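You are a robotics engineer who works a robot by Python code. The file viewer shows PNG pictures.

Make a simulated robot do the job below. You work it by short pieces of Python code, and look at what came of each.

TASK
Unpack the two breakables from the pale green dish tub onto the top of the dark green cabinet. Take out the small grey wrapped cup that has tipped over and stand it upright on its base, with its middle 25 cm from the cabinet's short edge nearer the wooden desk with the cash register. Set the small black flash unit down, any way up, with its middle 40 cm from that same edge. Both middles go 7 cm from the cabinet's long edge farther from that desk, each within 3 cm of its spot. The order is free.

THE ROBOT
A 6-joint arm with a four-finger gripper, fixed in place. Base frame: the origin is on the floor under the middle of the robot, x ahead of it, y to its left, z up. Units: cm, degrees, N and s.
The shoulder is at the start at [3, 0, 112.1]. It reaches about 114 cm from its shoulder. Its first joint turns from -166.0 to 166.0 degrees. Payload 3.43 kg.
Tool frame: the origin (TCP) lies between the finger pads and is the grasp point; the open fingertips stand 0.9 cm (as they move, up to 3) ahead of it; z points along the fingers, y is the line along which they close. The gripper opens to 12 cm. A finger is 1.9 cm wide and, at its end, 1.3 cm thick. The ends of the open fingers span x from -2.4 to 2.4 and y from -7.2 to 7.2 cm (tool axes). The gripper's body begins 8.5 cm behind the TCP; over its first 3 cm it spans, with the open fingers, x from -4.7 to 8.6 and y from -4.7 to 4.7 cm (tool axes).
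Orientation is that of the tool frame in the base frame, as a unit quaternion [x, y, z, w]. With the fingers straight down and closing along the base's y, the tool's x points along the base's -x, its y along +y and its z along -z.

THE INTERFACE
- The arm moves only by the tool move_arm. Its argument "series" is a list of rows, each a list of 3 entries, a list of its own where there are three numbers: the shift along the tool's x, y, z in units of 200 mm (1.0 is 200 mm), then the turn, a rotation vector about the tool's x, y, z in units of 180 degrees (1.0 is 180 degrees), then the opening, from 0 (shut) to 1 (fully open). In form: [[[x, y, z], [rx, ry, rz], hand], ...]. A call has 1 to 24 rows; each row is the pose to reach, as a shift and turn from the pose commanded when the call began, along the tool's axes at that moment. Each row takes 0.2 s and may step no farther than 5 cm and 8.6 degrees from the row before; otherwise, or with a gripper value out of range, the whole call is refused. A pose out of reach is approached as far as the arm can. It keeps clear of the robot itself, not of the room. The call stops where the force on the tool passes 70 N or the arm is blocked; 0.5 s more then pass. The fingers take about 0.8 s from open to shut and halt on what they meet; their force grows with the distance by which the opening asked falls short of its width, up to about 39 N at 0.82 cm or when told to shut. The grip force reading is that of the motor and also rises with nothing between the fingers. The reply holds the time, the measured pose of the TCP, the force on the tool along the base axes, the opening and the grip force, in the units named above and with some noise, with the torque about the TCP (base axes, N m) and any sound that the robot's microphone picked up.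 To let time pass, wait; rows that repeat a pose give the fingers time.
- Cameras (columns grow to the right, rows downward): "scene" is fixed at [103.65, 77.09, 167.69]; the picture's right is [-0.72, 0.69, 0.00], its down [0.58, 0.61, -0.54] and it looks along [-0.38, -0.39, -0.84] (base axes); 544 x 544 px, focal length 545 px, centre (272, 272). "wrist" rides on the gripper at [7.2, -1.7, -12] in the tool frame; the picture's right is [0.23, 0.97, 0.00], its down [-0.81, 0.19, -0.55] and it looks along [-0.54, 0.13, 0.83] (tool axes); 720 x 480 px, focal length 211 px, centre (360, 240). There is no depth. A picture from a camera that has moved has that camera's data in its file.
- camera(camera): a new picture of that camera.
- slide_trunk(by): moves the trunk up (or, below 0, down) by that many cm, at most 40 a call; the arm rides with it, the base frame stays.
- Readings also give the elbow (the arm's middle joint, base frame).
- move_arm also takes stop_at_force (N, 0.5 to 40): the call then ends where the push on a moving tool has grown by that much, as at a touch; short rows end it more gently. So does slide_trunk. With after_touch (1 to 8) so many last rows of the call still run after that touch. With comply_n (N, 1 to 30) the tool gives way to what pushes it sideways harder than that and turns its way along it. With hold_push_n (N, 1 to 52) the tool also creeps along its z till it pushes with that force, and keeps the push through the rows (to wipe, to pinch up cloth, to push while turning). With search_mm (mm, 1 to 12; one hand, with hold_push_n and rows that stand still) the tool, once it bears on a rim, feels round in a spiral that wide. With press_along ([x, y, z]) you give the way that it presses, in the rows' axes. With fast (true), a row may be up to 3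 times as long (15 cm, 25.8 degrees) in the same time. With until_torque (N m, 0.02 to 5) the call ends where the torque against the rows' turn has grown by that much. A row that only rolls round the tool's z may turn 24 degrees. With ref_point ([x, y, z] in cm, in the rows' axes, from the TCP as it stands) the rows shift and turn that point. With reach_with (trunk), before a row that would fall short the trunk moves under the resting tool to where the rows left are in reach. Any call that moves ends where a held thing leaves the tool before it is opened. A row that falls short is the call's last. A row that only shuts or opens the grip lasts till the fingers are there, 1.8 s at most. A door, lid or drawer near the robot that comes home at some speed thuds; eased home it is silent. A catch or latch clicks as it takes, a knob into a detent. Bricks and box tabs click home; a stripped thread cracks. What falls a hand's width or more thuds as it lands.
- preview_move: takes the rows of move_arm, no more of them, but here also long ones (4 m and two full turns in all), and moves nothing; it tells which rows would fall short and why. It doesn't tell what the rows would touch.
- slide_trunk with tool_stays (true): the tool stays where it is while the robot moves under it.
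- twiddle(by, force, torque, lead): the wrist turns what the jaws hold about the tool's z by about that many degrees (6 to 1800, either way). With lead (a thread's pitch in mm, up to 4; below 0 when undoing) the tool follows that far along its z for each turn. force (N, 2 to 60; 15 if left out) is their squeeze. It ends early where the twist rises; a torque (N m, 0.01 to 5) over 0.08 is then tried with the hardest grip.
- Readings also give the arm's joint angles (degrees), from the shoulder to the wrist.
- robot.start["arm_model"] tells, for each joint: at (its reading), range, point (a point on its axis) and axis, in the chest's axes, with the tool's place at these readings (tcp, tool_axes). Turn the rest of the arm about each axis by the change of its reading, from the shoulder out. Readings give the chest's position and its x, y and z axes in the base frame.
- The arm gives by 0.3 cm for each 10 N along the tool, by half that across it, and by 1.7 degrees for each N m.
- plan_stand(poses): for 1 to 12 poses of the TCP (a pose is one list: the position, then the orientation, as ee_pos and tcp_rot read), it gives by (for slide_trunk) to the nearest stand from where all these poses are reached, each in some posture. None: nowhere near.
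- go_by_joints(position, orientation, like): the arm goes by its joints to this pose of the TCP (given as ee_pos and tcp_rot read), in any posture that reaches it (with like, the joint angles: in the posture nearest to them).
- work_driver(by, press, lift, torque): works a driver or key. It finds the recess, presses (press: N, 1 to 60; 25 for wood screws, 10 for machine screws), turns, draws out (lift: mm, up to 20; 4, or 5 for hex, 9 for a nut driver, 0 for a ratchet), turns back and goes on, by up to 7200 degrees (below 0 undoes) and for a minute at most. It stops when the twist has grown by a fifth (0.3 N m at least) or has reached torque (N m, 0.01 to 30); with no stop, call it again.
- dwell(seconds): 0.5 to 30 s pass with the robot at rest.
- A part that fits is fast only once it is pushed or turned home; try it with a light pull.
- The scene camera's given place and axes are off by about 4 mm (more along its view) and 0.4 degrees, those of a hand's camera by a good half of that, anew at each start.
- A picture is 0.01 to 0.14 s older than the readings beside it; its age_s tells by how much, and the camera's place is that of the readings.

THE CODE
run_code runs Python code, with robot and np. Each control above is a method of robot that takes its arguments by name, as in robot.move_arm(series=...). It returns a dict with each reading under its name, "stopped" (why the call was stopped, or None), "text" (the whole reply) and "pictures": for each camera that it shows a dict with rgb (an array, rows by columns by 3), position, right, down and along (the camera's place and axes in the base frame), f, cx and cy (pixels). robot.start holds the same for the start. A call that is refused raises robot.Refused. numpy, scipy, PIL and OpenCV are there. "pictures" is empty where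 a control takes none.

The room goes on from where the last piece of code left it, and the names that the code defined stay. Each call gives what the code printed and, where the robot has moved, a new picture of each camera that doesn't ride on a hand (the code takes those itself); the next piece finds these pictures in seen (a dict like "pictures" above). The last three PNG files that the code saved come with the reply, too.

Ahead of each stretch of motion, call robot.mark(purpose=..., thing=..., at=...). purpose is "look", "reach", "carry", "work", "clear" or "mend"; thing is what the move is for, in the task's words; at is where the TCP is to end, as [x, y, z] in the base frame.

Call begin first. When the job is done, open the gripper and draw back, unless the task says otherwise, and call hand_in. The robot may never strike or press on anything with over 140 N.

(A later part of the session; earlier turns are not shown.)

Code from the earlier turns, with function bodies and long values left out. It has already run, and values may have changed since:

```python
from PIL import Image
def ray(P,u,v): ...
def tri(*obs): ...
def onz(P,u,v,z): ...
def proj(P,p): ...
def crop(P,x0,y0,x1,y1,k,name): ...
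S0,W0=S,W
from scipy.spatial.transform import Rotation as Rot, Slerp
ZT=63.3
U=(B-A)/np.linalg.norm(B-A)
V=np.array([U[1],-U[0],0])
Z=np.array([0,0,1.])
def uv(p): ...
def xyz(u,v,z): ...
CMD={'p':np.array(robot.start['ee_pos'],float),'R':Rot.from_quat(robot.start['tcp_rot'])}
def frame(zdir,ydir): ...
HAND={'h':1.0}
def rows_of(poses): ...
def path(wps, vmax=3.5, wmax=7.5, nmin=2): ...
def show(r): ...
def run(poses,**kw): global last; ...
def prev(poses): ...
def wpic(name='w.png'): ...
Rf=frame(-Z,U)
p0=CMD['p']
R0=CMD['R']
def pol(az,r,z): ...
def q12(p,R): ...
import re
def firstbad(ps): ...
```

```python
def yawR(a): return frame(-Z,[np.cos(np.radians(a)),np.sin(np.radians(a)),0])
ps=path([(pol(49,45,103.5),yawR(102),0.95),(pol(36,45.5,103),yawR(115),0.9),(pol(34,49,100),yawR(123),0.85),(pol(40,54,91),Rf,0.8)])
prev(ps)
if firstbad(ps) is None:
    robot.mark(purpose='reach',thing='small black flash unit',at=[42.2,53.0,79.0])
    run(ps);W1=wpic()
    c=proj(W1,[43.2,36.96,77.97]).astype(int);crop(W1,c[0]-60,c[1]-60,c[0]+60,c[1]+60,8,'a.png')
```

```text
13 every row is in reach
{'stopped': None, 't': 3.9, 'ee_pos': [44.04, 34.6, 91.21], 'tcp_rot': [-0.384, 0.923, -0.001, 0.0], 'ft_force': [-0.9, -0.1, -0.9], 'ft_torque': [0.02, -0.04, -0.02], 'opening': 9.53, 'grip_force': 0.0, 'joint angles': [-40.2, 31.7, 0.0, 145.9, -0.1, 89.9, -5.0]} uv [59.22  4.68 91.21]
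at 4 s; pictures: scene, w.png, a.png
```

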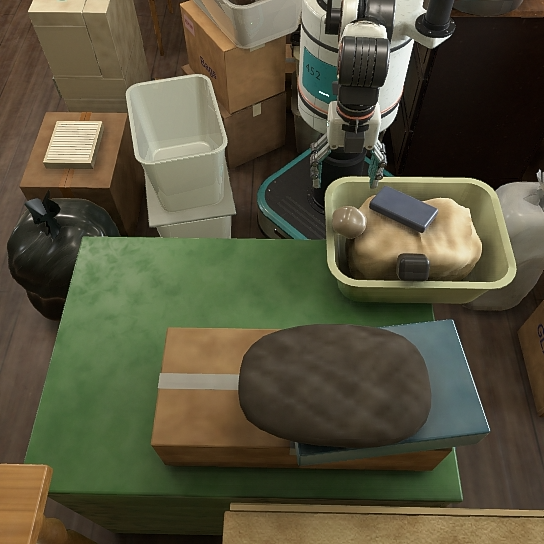

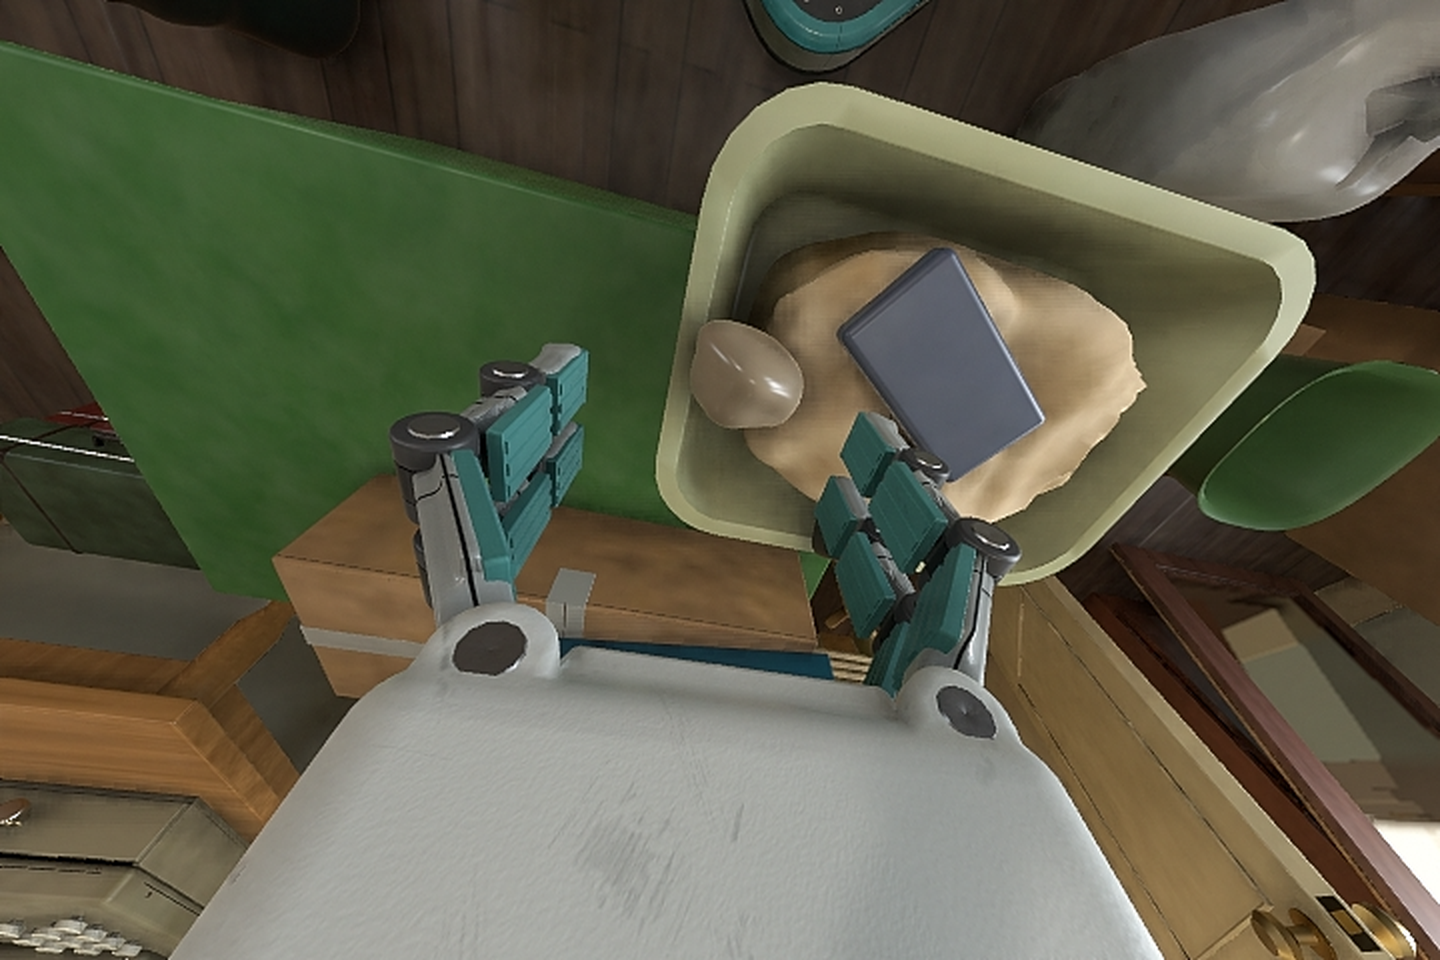

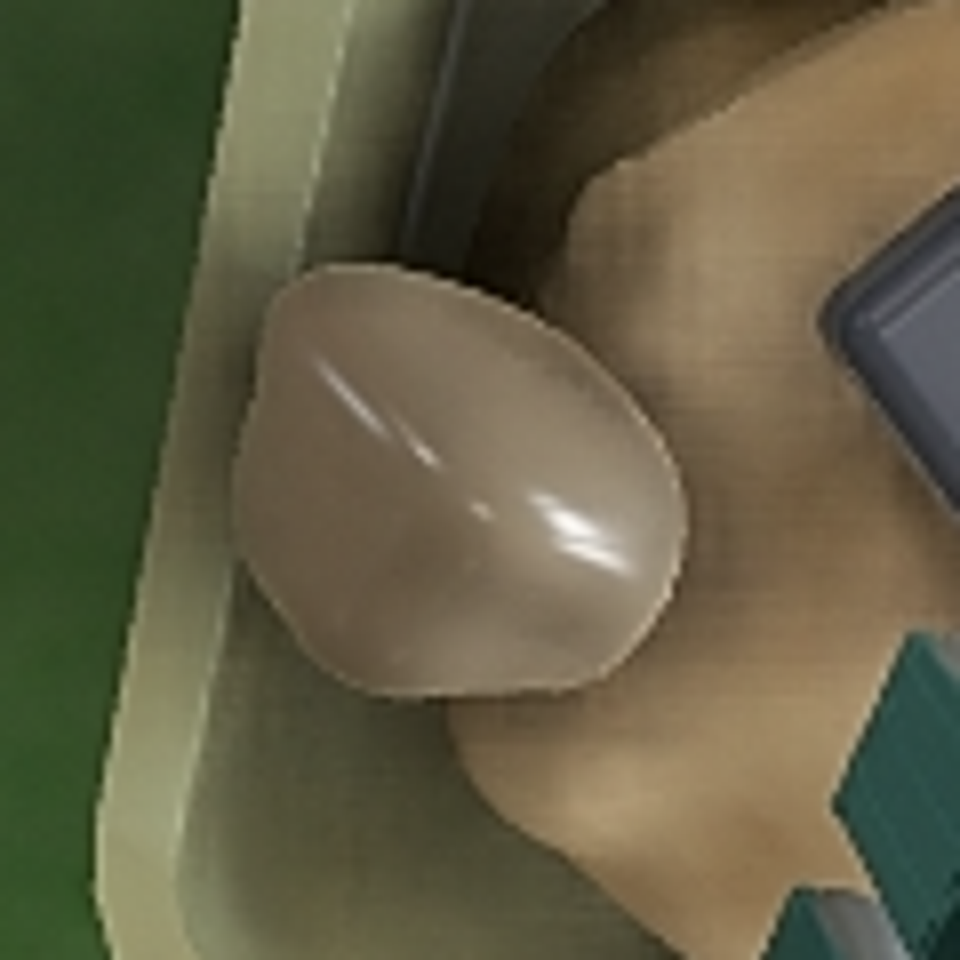

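```python
S1=seen['scene']
W1s=[W1]+[wpic(None) for i in range(5)]
ps=path([(xyz(73.3,15.3,88),Rf,0.8)])
prev(ps)
if firstbad(ps) is None:
    run(ps);W2=wpic()
    c=proj(W2,[43.2,36.96,77.97]).astype(int);crop(W2,c[0]-60,c[1]-60,c[0]+60,c[1]+60,8,'a.png')
    c=proj(W2,[42.25,53.08,77.28]).astype(int);crop(W2,c[0]-60,c[1]-60,c[0]+60,c[1]+60,8,'b.png')
```

```text
7 every row is in reach
{'stopped': None, 't': 5.6, 'ee_pos': [41.43, 51.95, 88.39], 'tcp_rot': [-0.388, 0.922, 0.0, 0.0], 'ft_force': [0.3, 0.9, -0.4], 'ft_torque': [-0.01, -0.01, 0.01], 'opening': 9.53, 'grip_force': 0.0, 'joint angles': [-53.5, 44.1, 0.0, 139.0, 0.0, 89.7, 7.9]} uv [73.25 15.21 88.39]
at 6 s; pictures: scene, w.png, a.png, b.png
```

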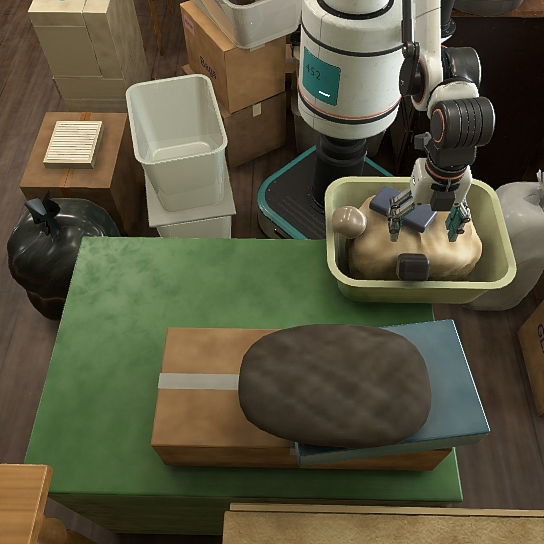

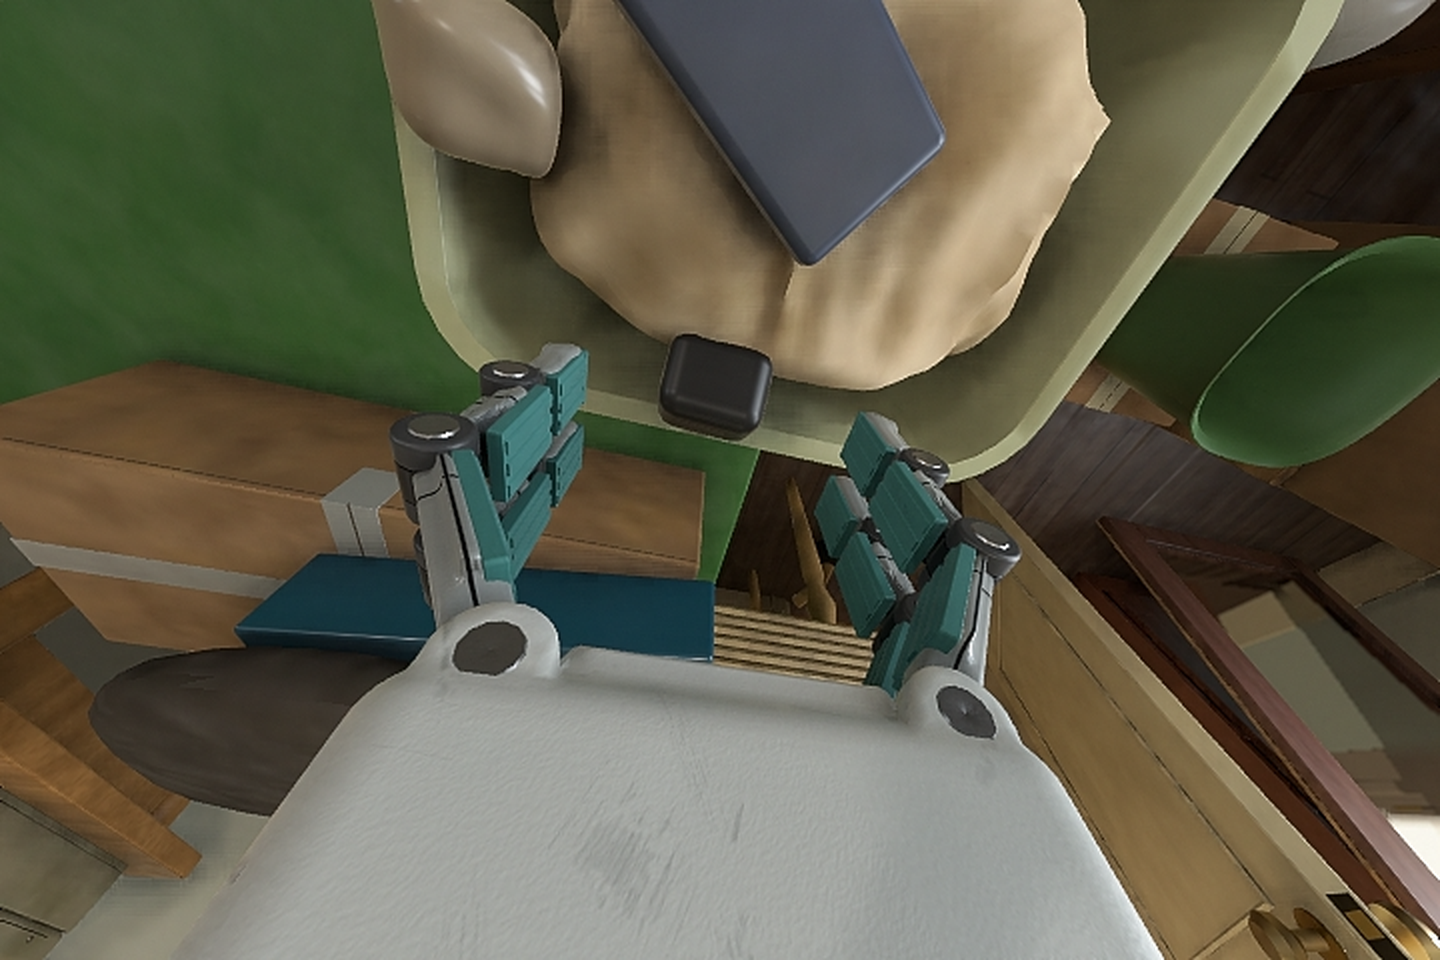

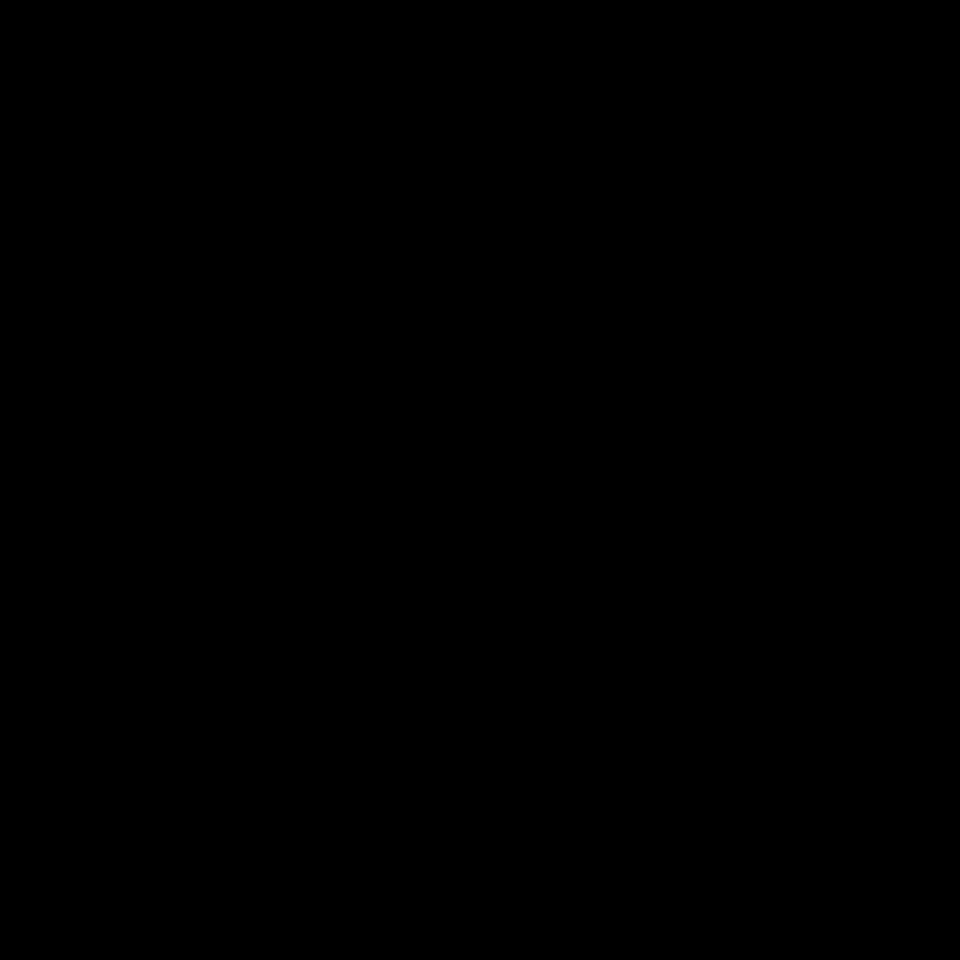

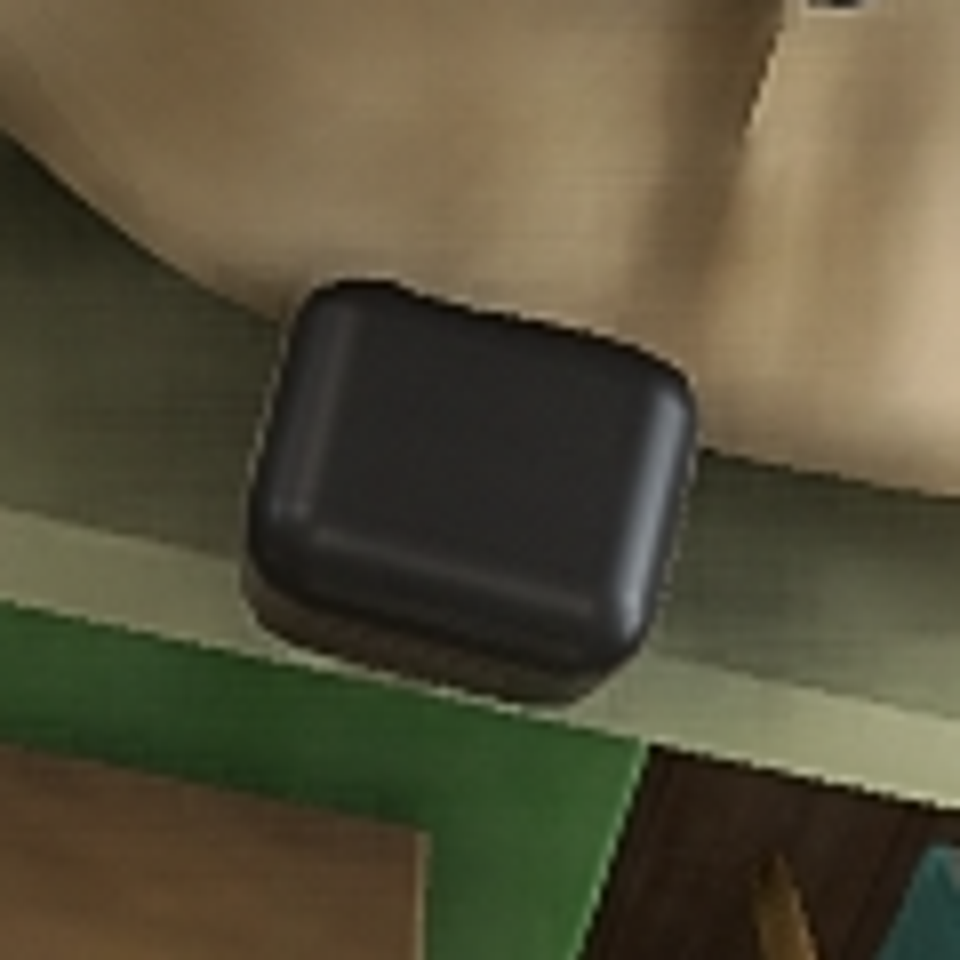

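```python
from scipy.optimize import least_squares
from scipy.spatial import ConvexHull
S2=seen['scene'];W2s=[W2]+[wpic(None) for i in range(5)]
def cropk(P,x0,y0,n,k):
    return np.array(Image.fromarray(P['rgb']).crop((x0,y0,x0+n,y0+n)).resize((n*k,n*k),Image.BICUBIC))
def planes(P,pts,n=48):
    # tangent planes of a convex silhouette
    o=np.array(P['position'],float);D=np.array([ray(P,u,v)[1] for u,v in pts]);m=D.mean(0);m/=np.linalg.norm(m)
    e1=np.cross(m,P['down']);e1/=np.linalg.norm(e1);e2=np.cross(m,e1)
    Q=np.stack([D@e1/(D@m),D@e2/(D@m)],1);N=[];I=[]
    for a in np.linspace(0,2*np.pi,n,endpoint=False):
        d=np.array([np.cos(a),np.sin(a)]);h=(Q@d).max();I.append((Q@d).argmax())
        nn=d[0]*e1+d[1]*e2-h*m;N.append(nn/np.linalg.norm(nn))
    N=np.array(N);return N,N@o,np.array(pts)[I]
fS=np.array([(290,212),(230,238),(198,285),(184,400),(182,520),(215,600),(255,648),(450,657),(640,655),(690,610),(710,480),(716,350),(690,295),(640,238),(590,222),(450,214)])/16+[385,240]
c=proj(W2,[42.25,53.08,77.28]).astype(int)
fW2=np.array([(345,280),(312,292),(293,325),(270,410),(250,500),(241,590),(252,622),(285,645),(400,675),(530,705),(570,706),(605,685),(645,640),(672,550),(697,440),(694,390),(668,358),(610,336),(500,309),(385,282)])/8+c-60
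fW0=np.array([(600,905),(606,893),(690,852),(712,851),(725,865),(748,910),(745,932),(735,942),(655,976),(635,972),(620,955),(602,920)])/5+[260,70]
FP=[planes(S0,fS),planes(W2,fW2),planes(W0,fW0)]
Rc=Rot.from_matrix(np.stack([V,U,Z],1))
def resb(x):
    R=(Rc*Rot.from_rotvec(x[3:6])).as_matrix();out=[]
    for i,(N,d,_) in enumerate(FP):
        off=x[10:13] if i==0 else (x[13:16] if i==2 else 0)
        out.append(N@(x[:3]+off)+np.abs(N@R)@(x[6:9]/2-x[9])+x[9]-d)
    out.append(x[10:13]*0.2);out.append(x[13:16]*0.6)
    return np.concatenate(out)
for a0 in(-.6,-.3,0,.3,.6):
    r=least_squares(resb,np.r_[42.25,53.08,77.28,0,a0,0,4,5.8,4,0.8,np.zeros(6)])
    print(round(r.cost,3),uv(r.x[:3]),np.degrees(r.x[3:6]),r.x[6:10],r.x[10:])
# finger tips in tool frame
def intool(P,r,u,v,axis,val):
    o,d=ray(P,u,v);R=Rot.from_quat(r['tcp_rot']).inv();o=R.apply(o-np.array(r['ee_pos']));d=R.apply(d);return o+d*(val-o[axis])/d[axis]
print(intool(W2,last,587/2,349/2,1,-4.765),intool(W2,last,861/2,413/2,1,4.765),intool(W2,last,583/2,466/2,1,-4.765),intool(W2,last,815/2,516/2,1,4.765))
print(intool(W0,robot.start,537/2,351/2,1,-5.98),intool(W0,robot.start,904/2,434/2,1,5.98))
Image.fromarray(cropk(W2,175,-15,120,8)).save('a.png')
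Image.fromarray(cropk(S2,370,160,130,8)).save('b.png')
```

```text
0.301 [73.23 16.82 77.73] [ -1.12 -42.45  -0.51] [4.12 5.57 5.01 0.96] [ 0.24  0.45  0.38 -0.07 -0.1  -0.45]
0.301 [73.23 16.82 77.73] [ -1.12 -42.45  -0.51] [4.12 5.57 5.01 0.96] [ 0.24  0.45  0.38 -0.07 -0.1  -0.45]
0.43 [73.28 16.82 77.64] [-1.76 18.76 -1.95] [5.35 5.89 2.88 1.14] [ 0.36  0.48  0.61  0.07 -0.14 -0.4 ]
0.43 [73.28 16.82 77.64] [-1.76 18.76 -1.95] [5.35 5.89 2.88 1.14] [ 0.36  0.48  0.61  0.07 -0.14 -0.4 ]
0.301 [73.23 16.83 77.72] [-0.5  46.29 -1.17] [5.05 5.58 4.07 0.97] [ 0.22  0.44  0.37 -0.07 -0.11 -0.43]
[ 2.61 -4.76  1.01] [2.08 4.76 2.28] [-1.96 -4.76  1.45] [-2.75  4.76  2.19]
[ 2.66 -5.98 -0.22] [2.01 5.98 1.33]
at 6 s; pictures: a.png, b.png
```

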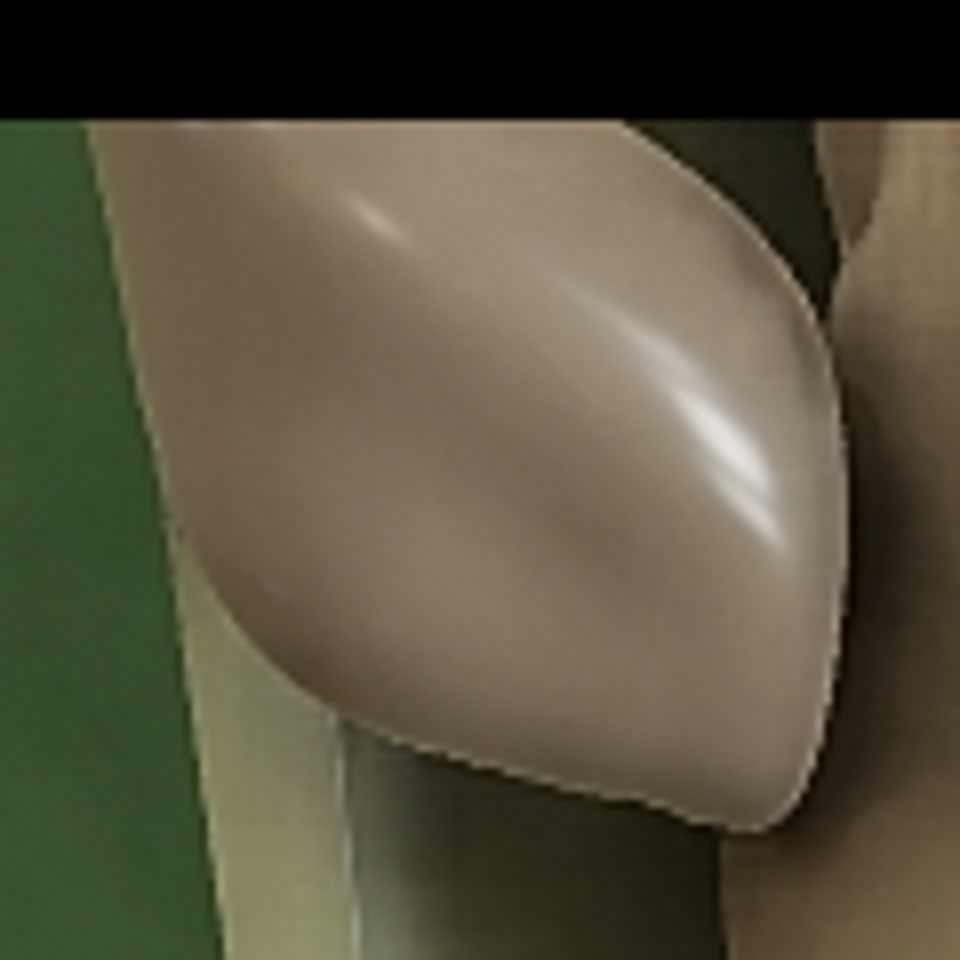

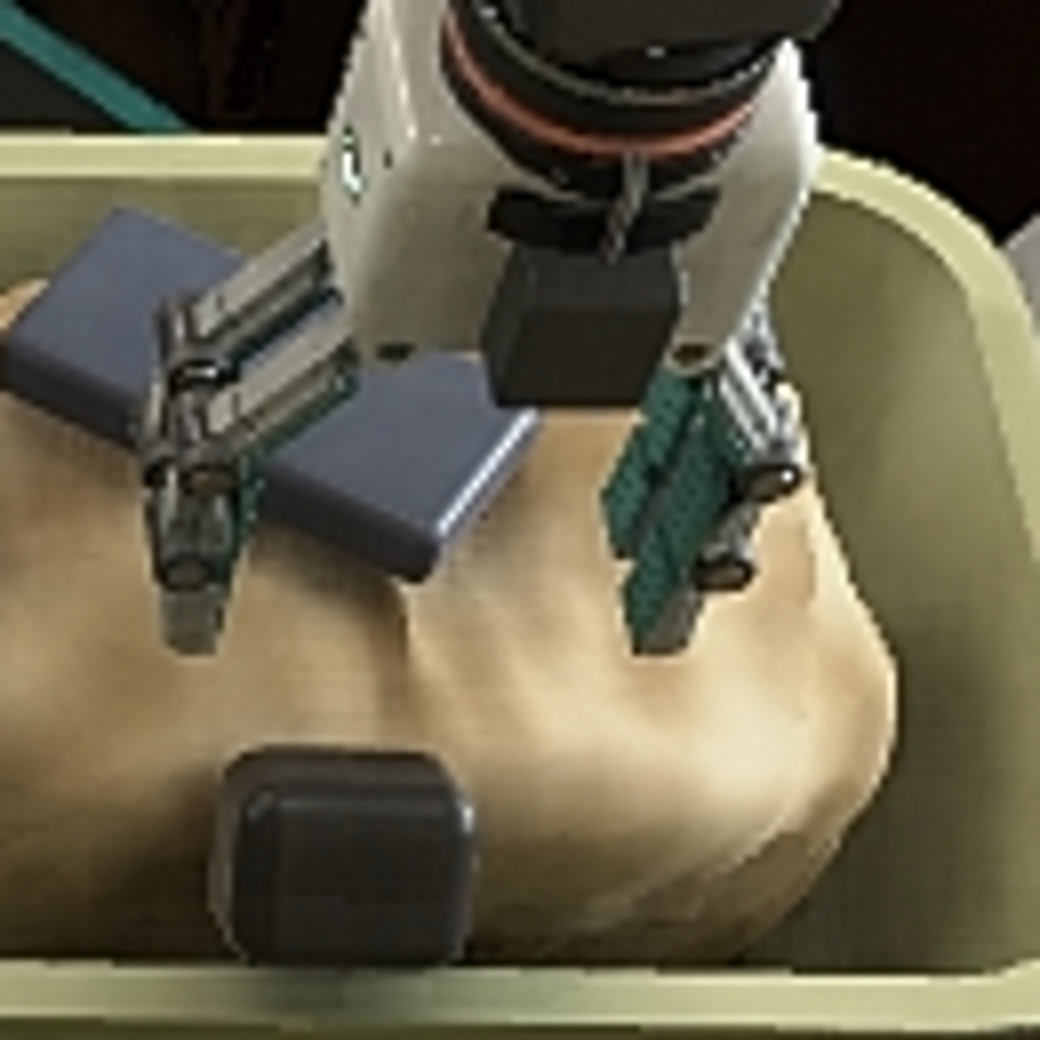

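```python
def T(*o):
    p,e=tri(*o);return uv(p),e
print('blue top corner',T((S0,452.5,320),(W2,357,329)))
print('box top-left',T((S0,167,328),(W1,136.5,278.5)))
print('box bottom right',T((W1,799/2,551/2),(W2,704/2,473/2),(W0,260+785/5,70+922/5)))
print('box top right',T((W1,815/2,640/2),(W2,701/2,568/2)))
for z in (75.5,76,76.5):
    print(z,'inner rim',uv(onz(W2,c[0]-60+100/8,c[1]-60+531/8,z)),uv(onz(W2,c[0]-60+850/8,c[1]-60+693/8,z)),uv(onz(S0,413,281,z)),'outer',uv(onz(W2,c[0]-60+100/8,c[1]-60+622/8,z)),uv(onz(W1,780/2,546/2,z)),uv(onz(W0,260+560/5,70+987/5,z)),uv(onz(S0,413,288,z)))
for v in (33,36,40,44):
    o,d=ray(W2,300/2,805/2);t=(v-uv(o)[1])/(d@V);o2,d2=ray(W2,250/2,648/2);t2=(v-uv(o2)[1])/(d2@V);print(uv(o+t*d),uv(o2+t2*d2))
FC=xyz(73.4,16.85,77.7)
def leanR(a): return frame(-(np.sin(np.radians(a))*V+np.cos(np.radians(a))*Z),U)
Rg=leanR(25);zt=Rg.apply([0,0,1]);xt=Rg.apply([1,0,0])
pg=FC-1.9*zt-0.1*xt
print(uv(pg),last['chest position'])
err=np.array(last['ee_pos'])-CMD['p'];print(err)
ps=path([(pg-3.5*zt-err,Rg,0.68)]);prev(ps)
```

```text
blue top corner (array([76.99, 32.06, 83.98]), [0.14, 0.14])
box top-left (array([26.21, 30.66, 76.84]), [0.09, 0.09])
box bottom right (array([75.43, 31.28, 63.46]), [0.05, 0.08, 0.09])
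box top right (array([75.88, 32.97, 75.27]), [0.04, 0.04])
75.5 inner rim [68.02 19.36 75.5 ] [80.36 19.34 75.5 ] [73.8  18.84 75.5 ] outer [68.19 20.92 75.5 ] [68.22 20.87 75.5 ] [65.91 19.05 75.5 ] [73.6  20.47 75.5 ]
76 inner rim [68.09 19.13 76.  ] [80.18 19.11 76.  ] [73.65 19.15 76.  ] outer [68.26 20.66 76.  ] [68.02 20.45 76.  ] [66.11 18.66 76.  ] [73.45 20.78 76.  ]
76.5 inner rim [68.17 18.9  76.5 ] [80.01 18.88 76.5 ] [73.51 19.47 76.5 ] outer [68.33 20.4  76.5 ] [67.83 20.03 76.5 ] [66.31 18.28 76.5 ] [73.3  21.08 76.5 ]
[59.12 33.   92.95] [51.91 33.   86.57]
[57.63 36.   92.08] [49.55 36.   84.93]
[55.65 40.   90.91] [46.41 40.   82.74]
[53.66 44.   89.75] [43.27 44.   80.56]
[73.4  17.74 79.38] [0.28, 0.34, 112.02]
[-0.03 -0.09  0.39]
5 every row is in reach
at 6 s; pictures: scene
```

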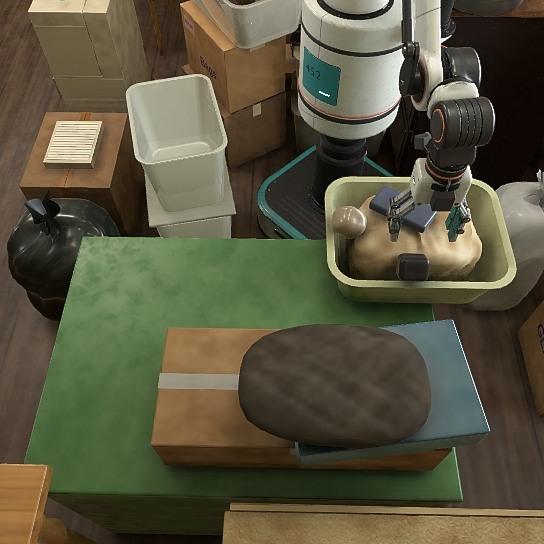

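```python
pg=FC-1.9*zt
robot.mark(purpose='reach',thing='small black flash unit',at=pg.tolist())
run(path([(pg-3.5*zt-err,Rg,0.68)]));W3=wpic()
c3=proj(W3,FC).astype(int);Image.fromarray(cropk(W3,c3[0]-60,c3[1]-60,120,8)).save('b.png');print(c3,proj(W3,FC))
c4=proj(W3,[43.2,36.96,77.97]).astype(int);print(c4)
```

```text
{'stopped': None, 't': 7.0, 'ee_pos': [44.0, 54.88, 82.51], 'tcp_rot': [-0.379, 0.9, -0.084, -0.2], 'ft_force': [0.8, 0.2, 0.1], 'ft_torque': [-0.01, 0.02, 0.0], 'opening': 8.29, 'grip_force': 0.1, 'joint angles': [-52.2, 66.4, 0.0, 128.3, 3.1, 114.7, 7.2]} uv [73.48 19.1  82.51]
[359 201] [359.63 201.3 ]
[231  12]
at 7 s; pictures: scene, w.png, b.png
```

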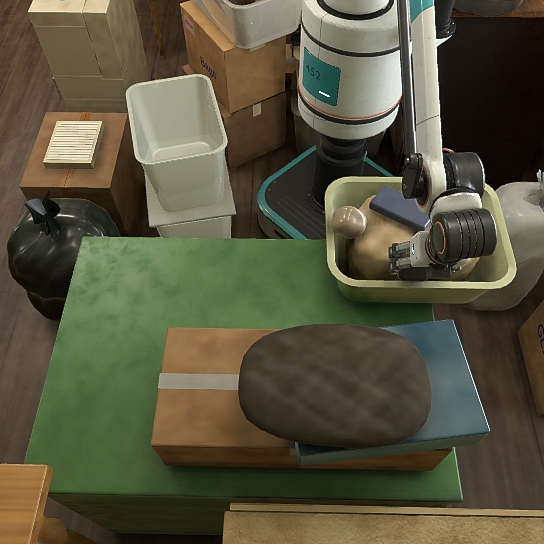

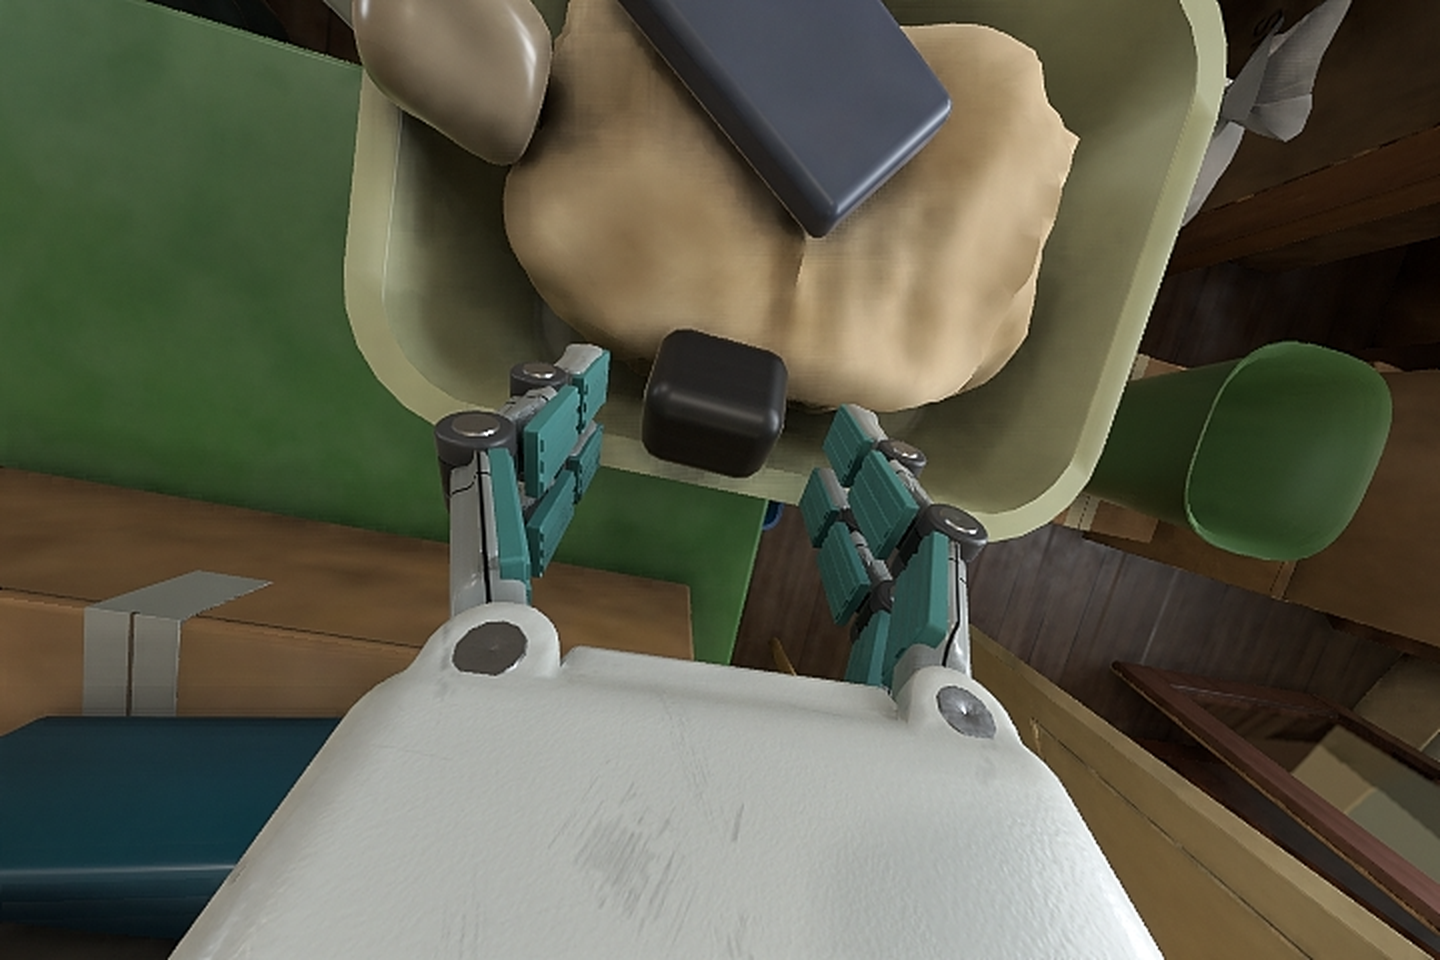

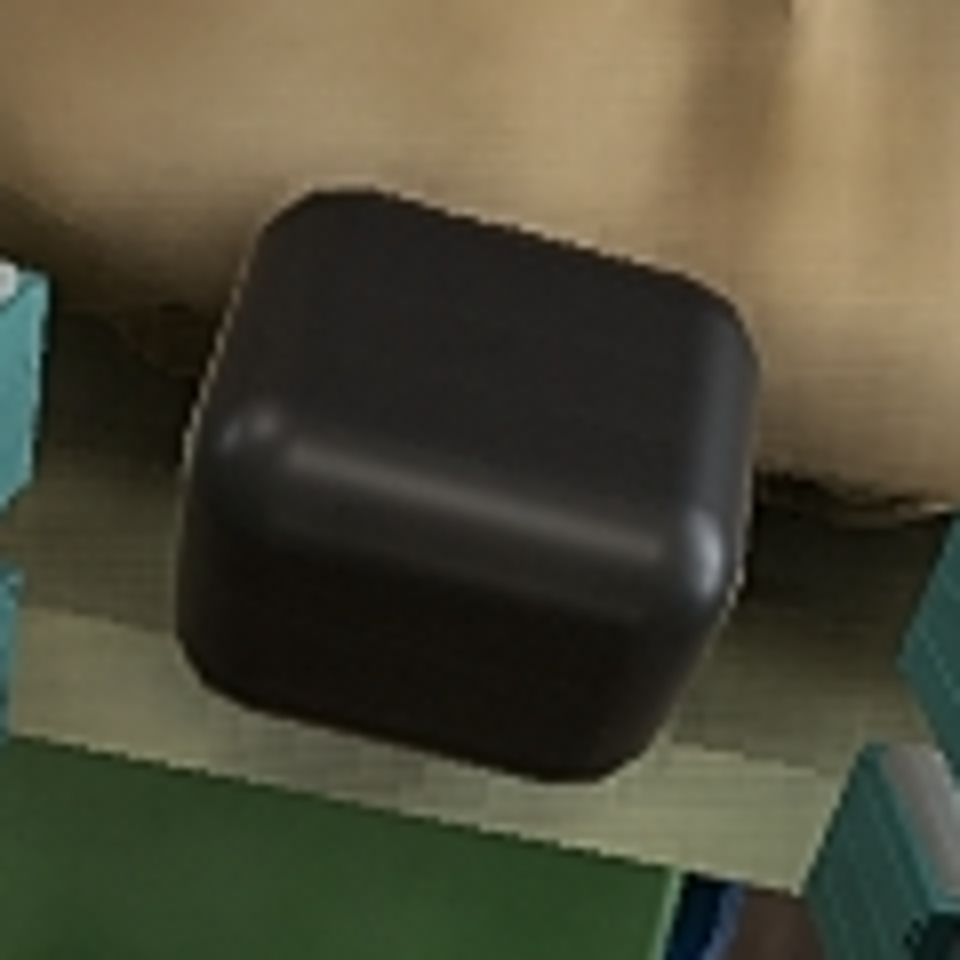

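```python
r3=last;W3s=[W3]+[wpic(None) for i in range(5)]
fW3=np.array([(345,189),(305,196),(265,225),(245,270),(215,355),(192,430),(178,550),(176,630),(200,680),(245,708),(400,748),(530,779),(590,781),(630,762),(660,730),(735,595),(748,520),(760,400),(756,350),(735,305),(690,275),(550,238),(400,197)])/8+c3-60
FP=[planes(S0,fS),planes(W2,fW2),planes(W0,fW0),planes(W3,fW3)]
r=least_squares(resb,np.r_[42.25,53.08,77.28,0,0.8,0,5,5.8,4,0.8,np.zeros(6)]);fx=r.x
print(round(r.cost,3),uv(r.x[:3]),np.degrees(r.x[3:6]),r.x[6:10],r.x[10:])
print('rim',uv(onz(W3,c3[0]-60+100/8,c3[1]-60+620/8,76)),uv(onz(W3,c3[0]-60+760/8,c3[1]-60+757/8,76)))
print(intool(W3,last,c3[0]-60+47/8,c3[1]-60+279/8,1,-4.145),intool(W3,last,c3[0]-60+872/8,c3[1]-60+745/8,1,4.145))
print(Rot.from_quat(last['tcp_rot']).inv().apply(fx[:3]-last['ee_pos']))
print('paper crease',T((W2,792/2,272/2),(W3,803/2,255/2)),T((W2,785/2,300/2),(W3,797/2,285/2)))
print('slab corner',T((W2,942/2,137/2),(W3,949/2,100/2),(W1,1043/2,418/2)))
```

```text
0.391 [73.26 17.06 77.17] [-0.02 46.6  -1.24] [5.05 5.66 4.18 0.97] [-0.38  0.08  0.24  0.16 -0.08 -0.44]
rim [69.43 19.33 76.  ] [77.62 19.32 76.  ]
[ 2.62 -4.14  1.07] [-0.74  4.14  2.61]
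[-0.4  -0.21  5.7 ]
paper crease (array([75.59, 10.06, 77.62]), [0.01, 0.01]) (array([75.62, 11.33, 77.74]), [0.03, 0.03])
slab corner (array([79.43,  4.  , 79.2 ]), [0.06, 0.04, 0.03])
at 7 s; pictures: none, as the robot has not moved
```

```python
pgc=CMD['p']+3.9*zt-0.15*xt
ps=path([(pgc,Rg,0.6)],vmax=1.5);prev(ps)
r=run(ps,stop_at_force=5)
if not r['stopped']:
    r=run([(pgc,Rg,6.2/12),(pgc,Rg,5.15/12),(pgc,Rg,5.15/12)])
W4=wpic()
```

```text
5 every row is in reach
{'stopped': None, 't': 9.0, 'ee_pos': [42.98, 53.75, 78.88], 'tcp_rot': [-0.379, 0.9, -0.083, -0.199], 'ft_force': [-0.1, -0.5, -0.6], 'ft_torque': [0.01, 0.01, 0.03], 'opening': 7.2, 'grip_force': 0.1, 'joint angles': [-52.3, 68.3, 0.0, 133.1, 3.1, 114.4, 7.3]} uv [73.41 17.58 78.88]
{'stopped': None, 't': 10.2, 'ee_pos': [42.9, 53.79, 78.9], 'tcp_rot': [-0.376, 0.901, -0.083, -0.201], 'ft_force': [0.4, -0.1, 3.5], 'ft_torque': [-0.05, 0.08, -0.09], 'opening': 6.04, 'grip_force': 32.0, 'joint angles': [-52.2, 68.3, 0.0, 132.9, 3.4, 114.7, 7.6]} uv [73.5  17.56 78.9 ]
at 10 s; pictures: scene, w.png
```

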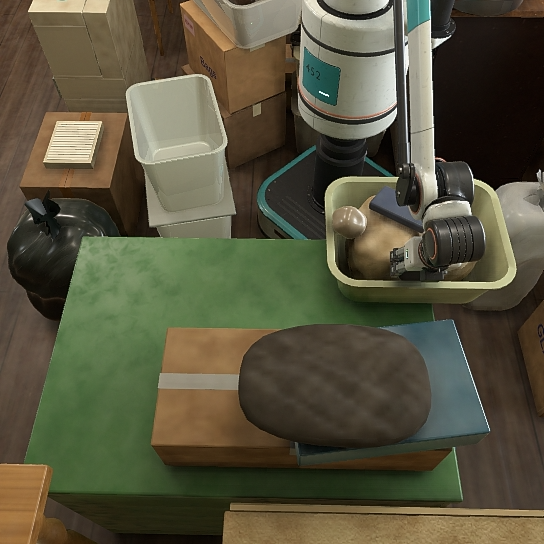

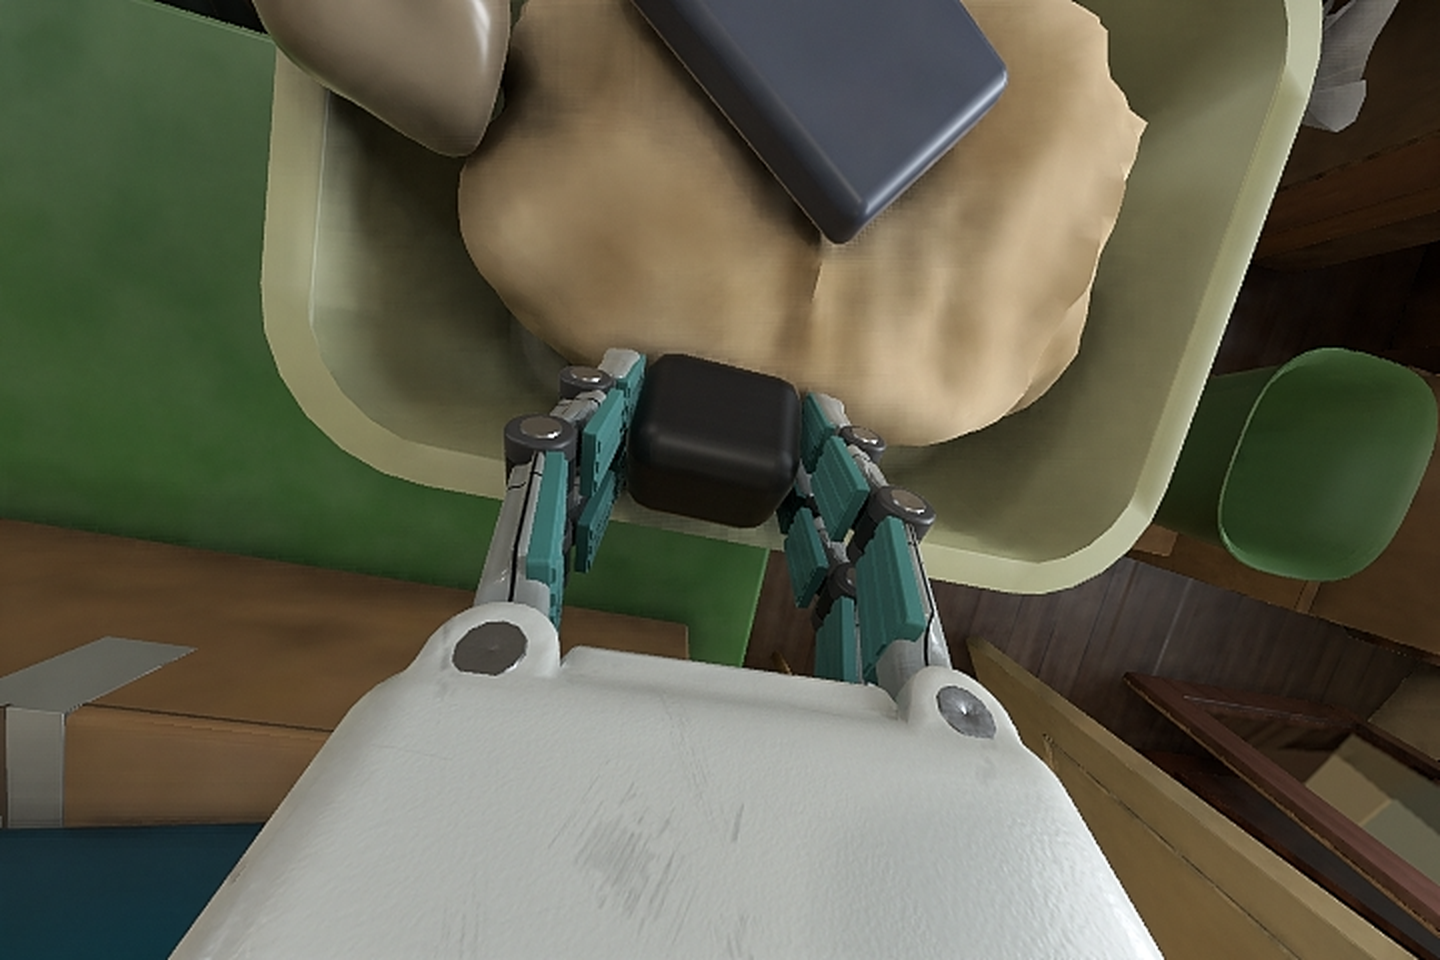

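```python
r4=last;W4s=[W4]+[wpic(None) for i in range(7)]
def avg(Ws):
    P=dict(Ws[0]);P['rgb']=np.mean([w['rgb'].astype(float) for w in Ws],0).round().astype(np.uint8)
    for k in('position','right','down','along'):P[k]=np.mean([w[k] for w in Ws],0)
    return P
W4a=avg(W4s)
im=cropk(W4a,290,155,140,8);Image.fromarray((255*(im/255.)**0.6).astype(np.uint8)).save('b.png')
```

```text
at 10 s; pictures: b.png
```

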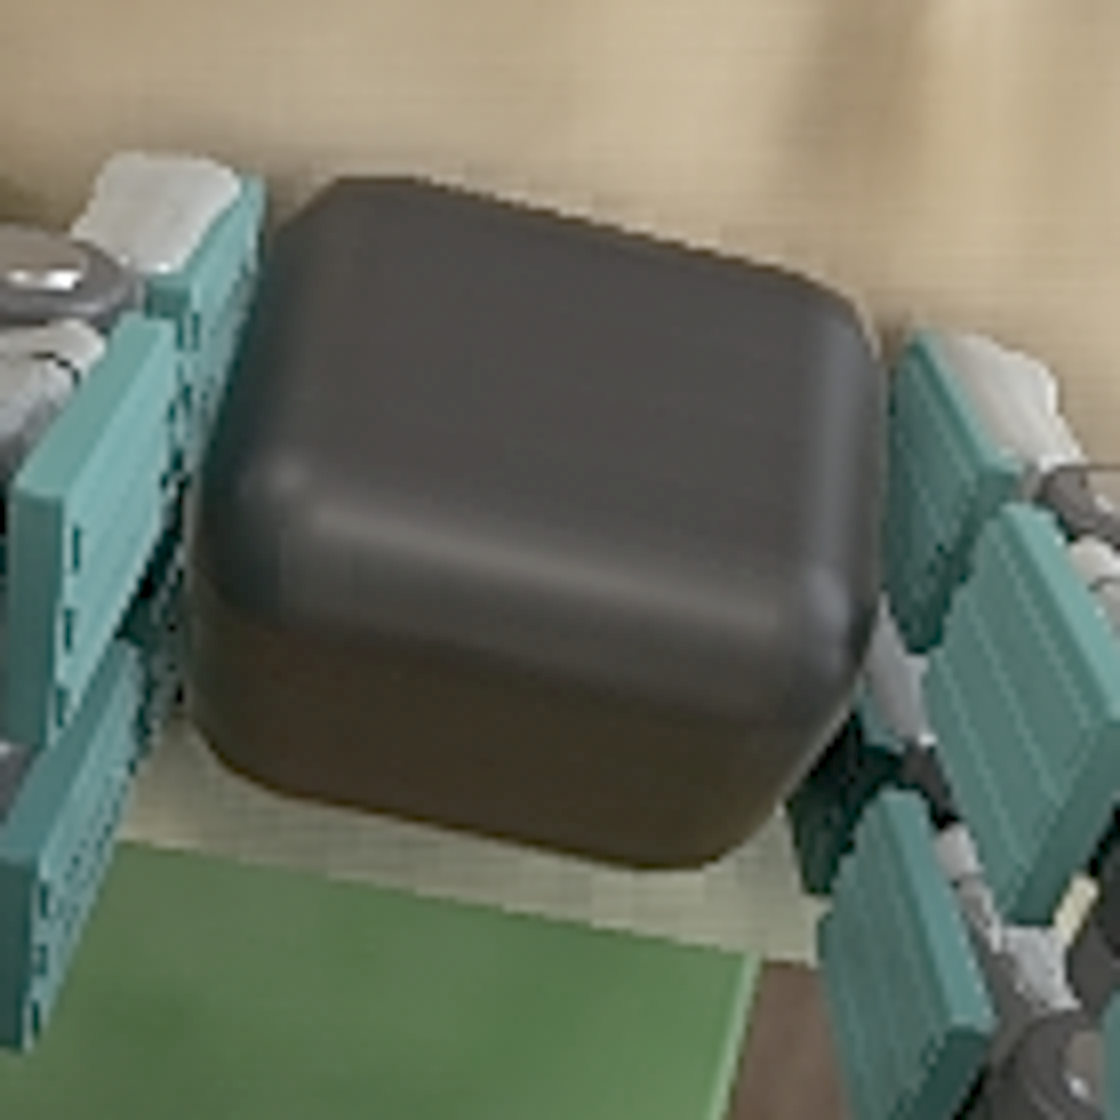

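```python
W1a=avg(W1s);W2a=avg(W2s);W3a=avg(W3s)
for z in (62.8,63.3,63.8):
    print(z,'short',uv(onz(W1a,0,245/2,z)),uv(onz(W1a,200/2,568/2,z)),'long',uv(onz(W1a,10/2,46/2,z)),uv(onz(W1a,690/2,233/2,z)),uv(onz(W3a,170/2,0,z)),uv(onz(W3a,360/2,66/2,z)),'scene',uv(onz(S0,81.5,237,z)))
PF=xyz(40,7,ZT+2.1)
Rp=leanR(25-46.6);zp=Rp.apply([0,0,1]);xp=Rp.apply([1,0,0])
pp=PF-1.8*zp+0.25*xp
robot.mark(purpose='carry',thing='small black flash unit',at=pp.tolist())
h=HAND['h']
ps=path([(CMD['p']+[0,0,3],leanR(24),h),(xyz(68,15.5,87),leanR(15),h)],vmax=2.5);prev(ps)
run(ps);W5=wpic()
```

```text
62.8 short [-0.75 14.07 62.8 ] [-0.9  52.76 62.8 ] long [ 8.19 -0.21 62.8 ] [55.53  0.23 62.8 ] [36.23 -0.33 62.8 ] [47.13  0.19 62.8 ] scene [-0.22 -0.37 62.8 ]
63.3 short [-0.03 13.87 63.3 ] [-0.18 52.08 63.3 ] long [ 8.81 -0.23 63.3 ] [55.55  0.2  63.3 ] [36.76 -0.06 63.3 ] [47.5   0.45 63.3 ] scene [ 0.   0.  63.3]
63.8 short [ 0.7  13.66 63.8 ] [ 0.55 51.39 63.8 ] long [ 9.42 -0.26 63.8 ] [55.58  0.17 63.8 ] [37.29  0.21 63.8 ] [47.86  0.71 63.8 ] scene [ 0.22  0.37 63.8 ]
6 every row is in reach
{'stopped': None, 't': 11.9, 'ee_pos': [45.42, 47.96, 87.29], 'tcp_rot': [-0.382, 0.915, -0.048, -0.121], 'ft_force': [0.0, -0.2, -0.1], 'ft_torque': [0.03, -0.02, -0.01], 'opening': 6.04, 'grip_force': 32.1, 'joint angles': [-48.3, 51.4, 0.0, 134.6, 1.0, 104.7, 3.0]} uv [67.61 15.17 87.29]
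at 12 s; pictures: scene, w.png
```

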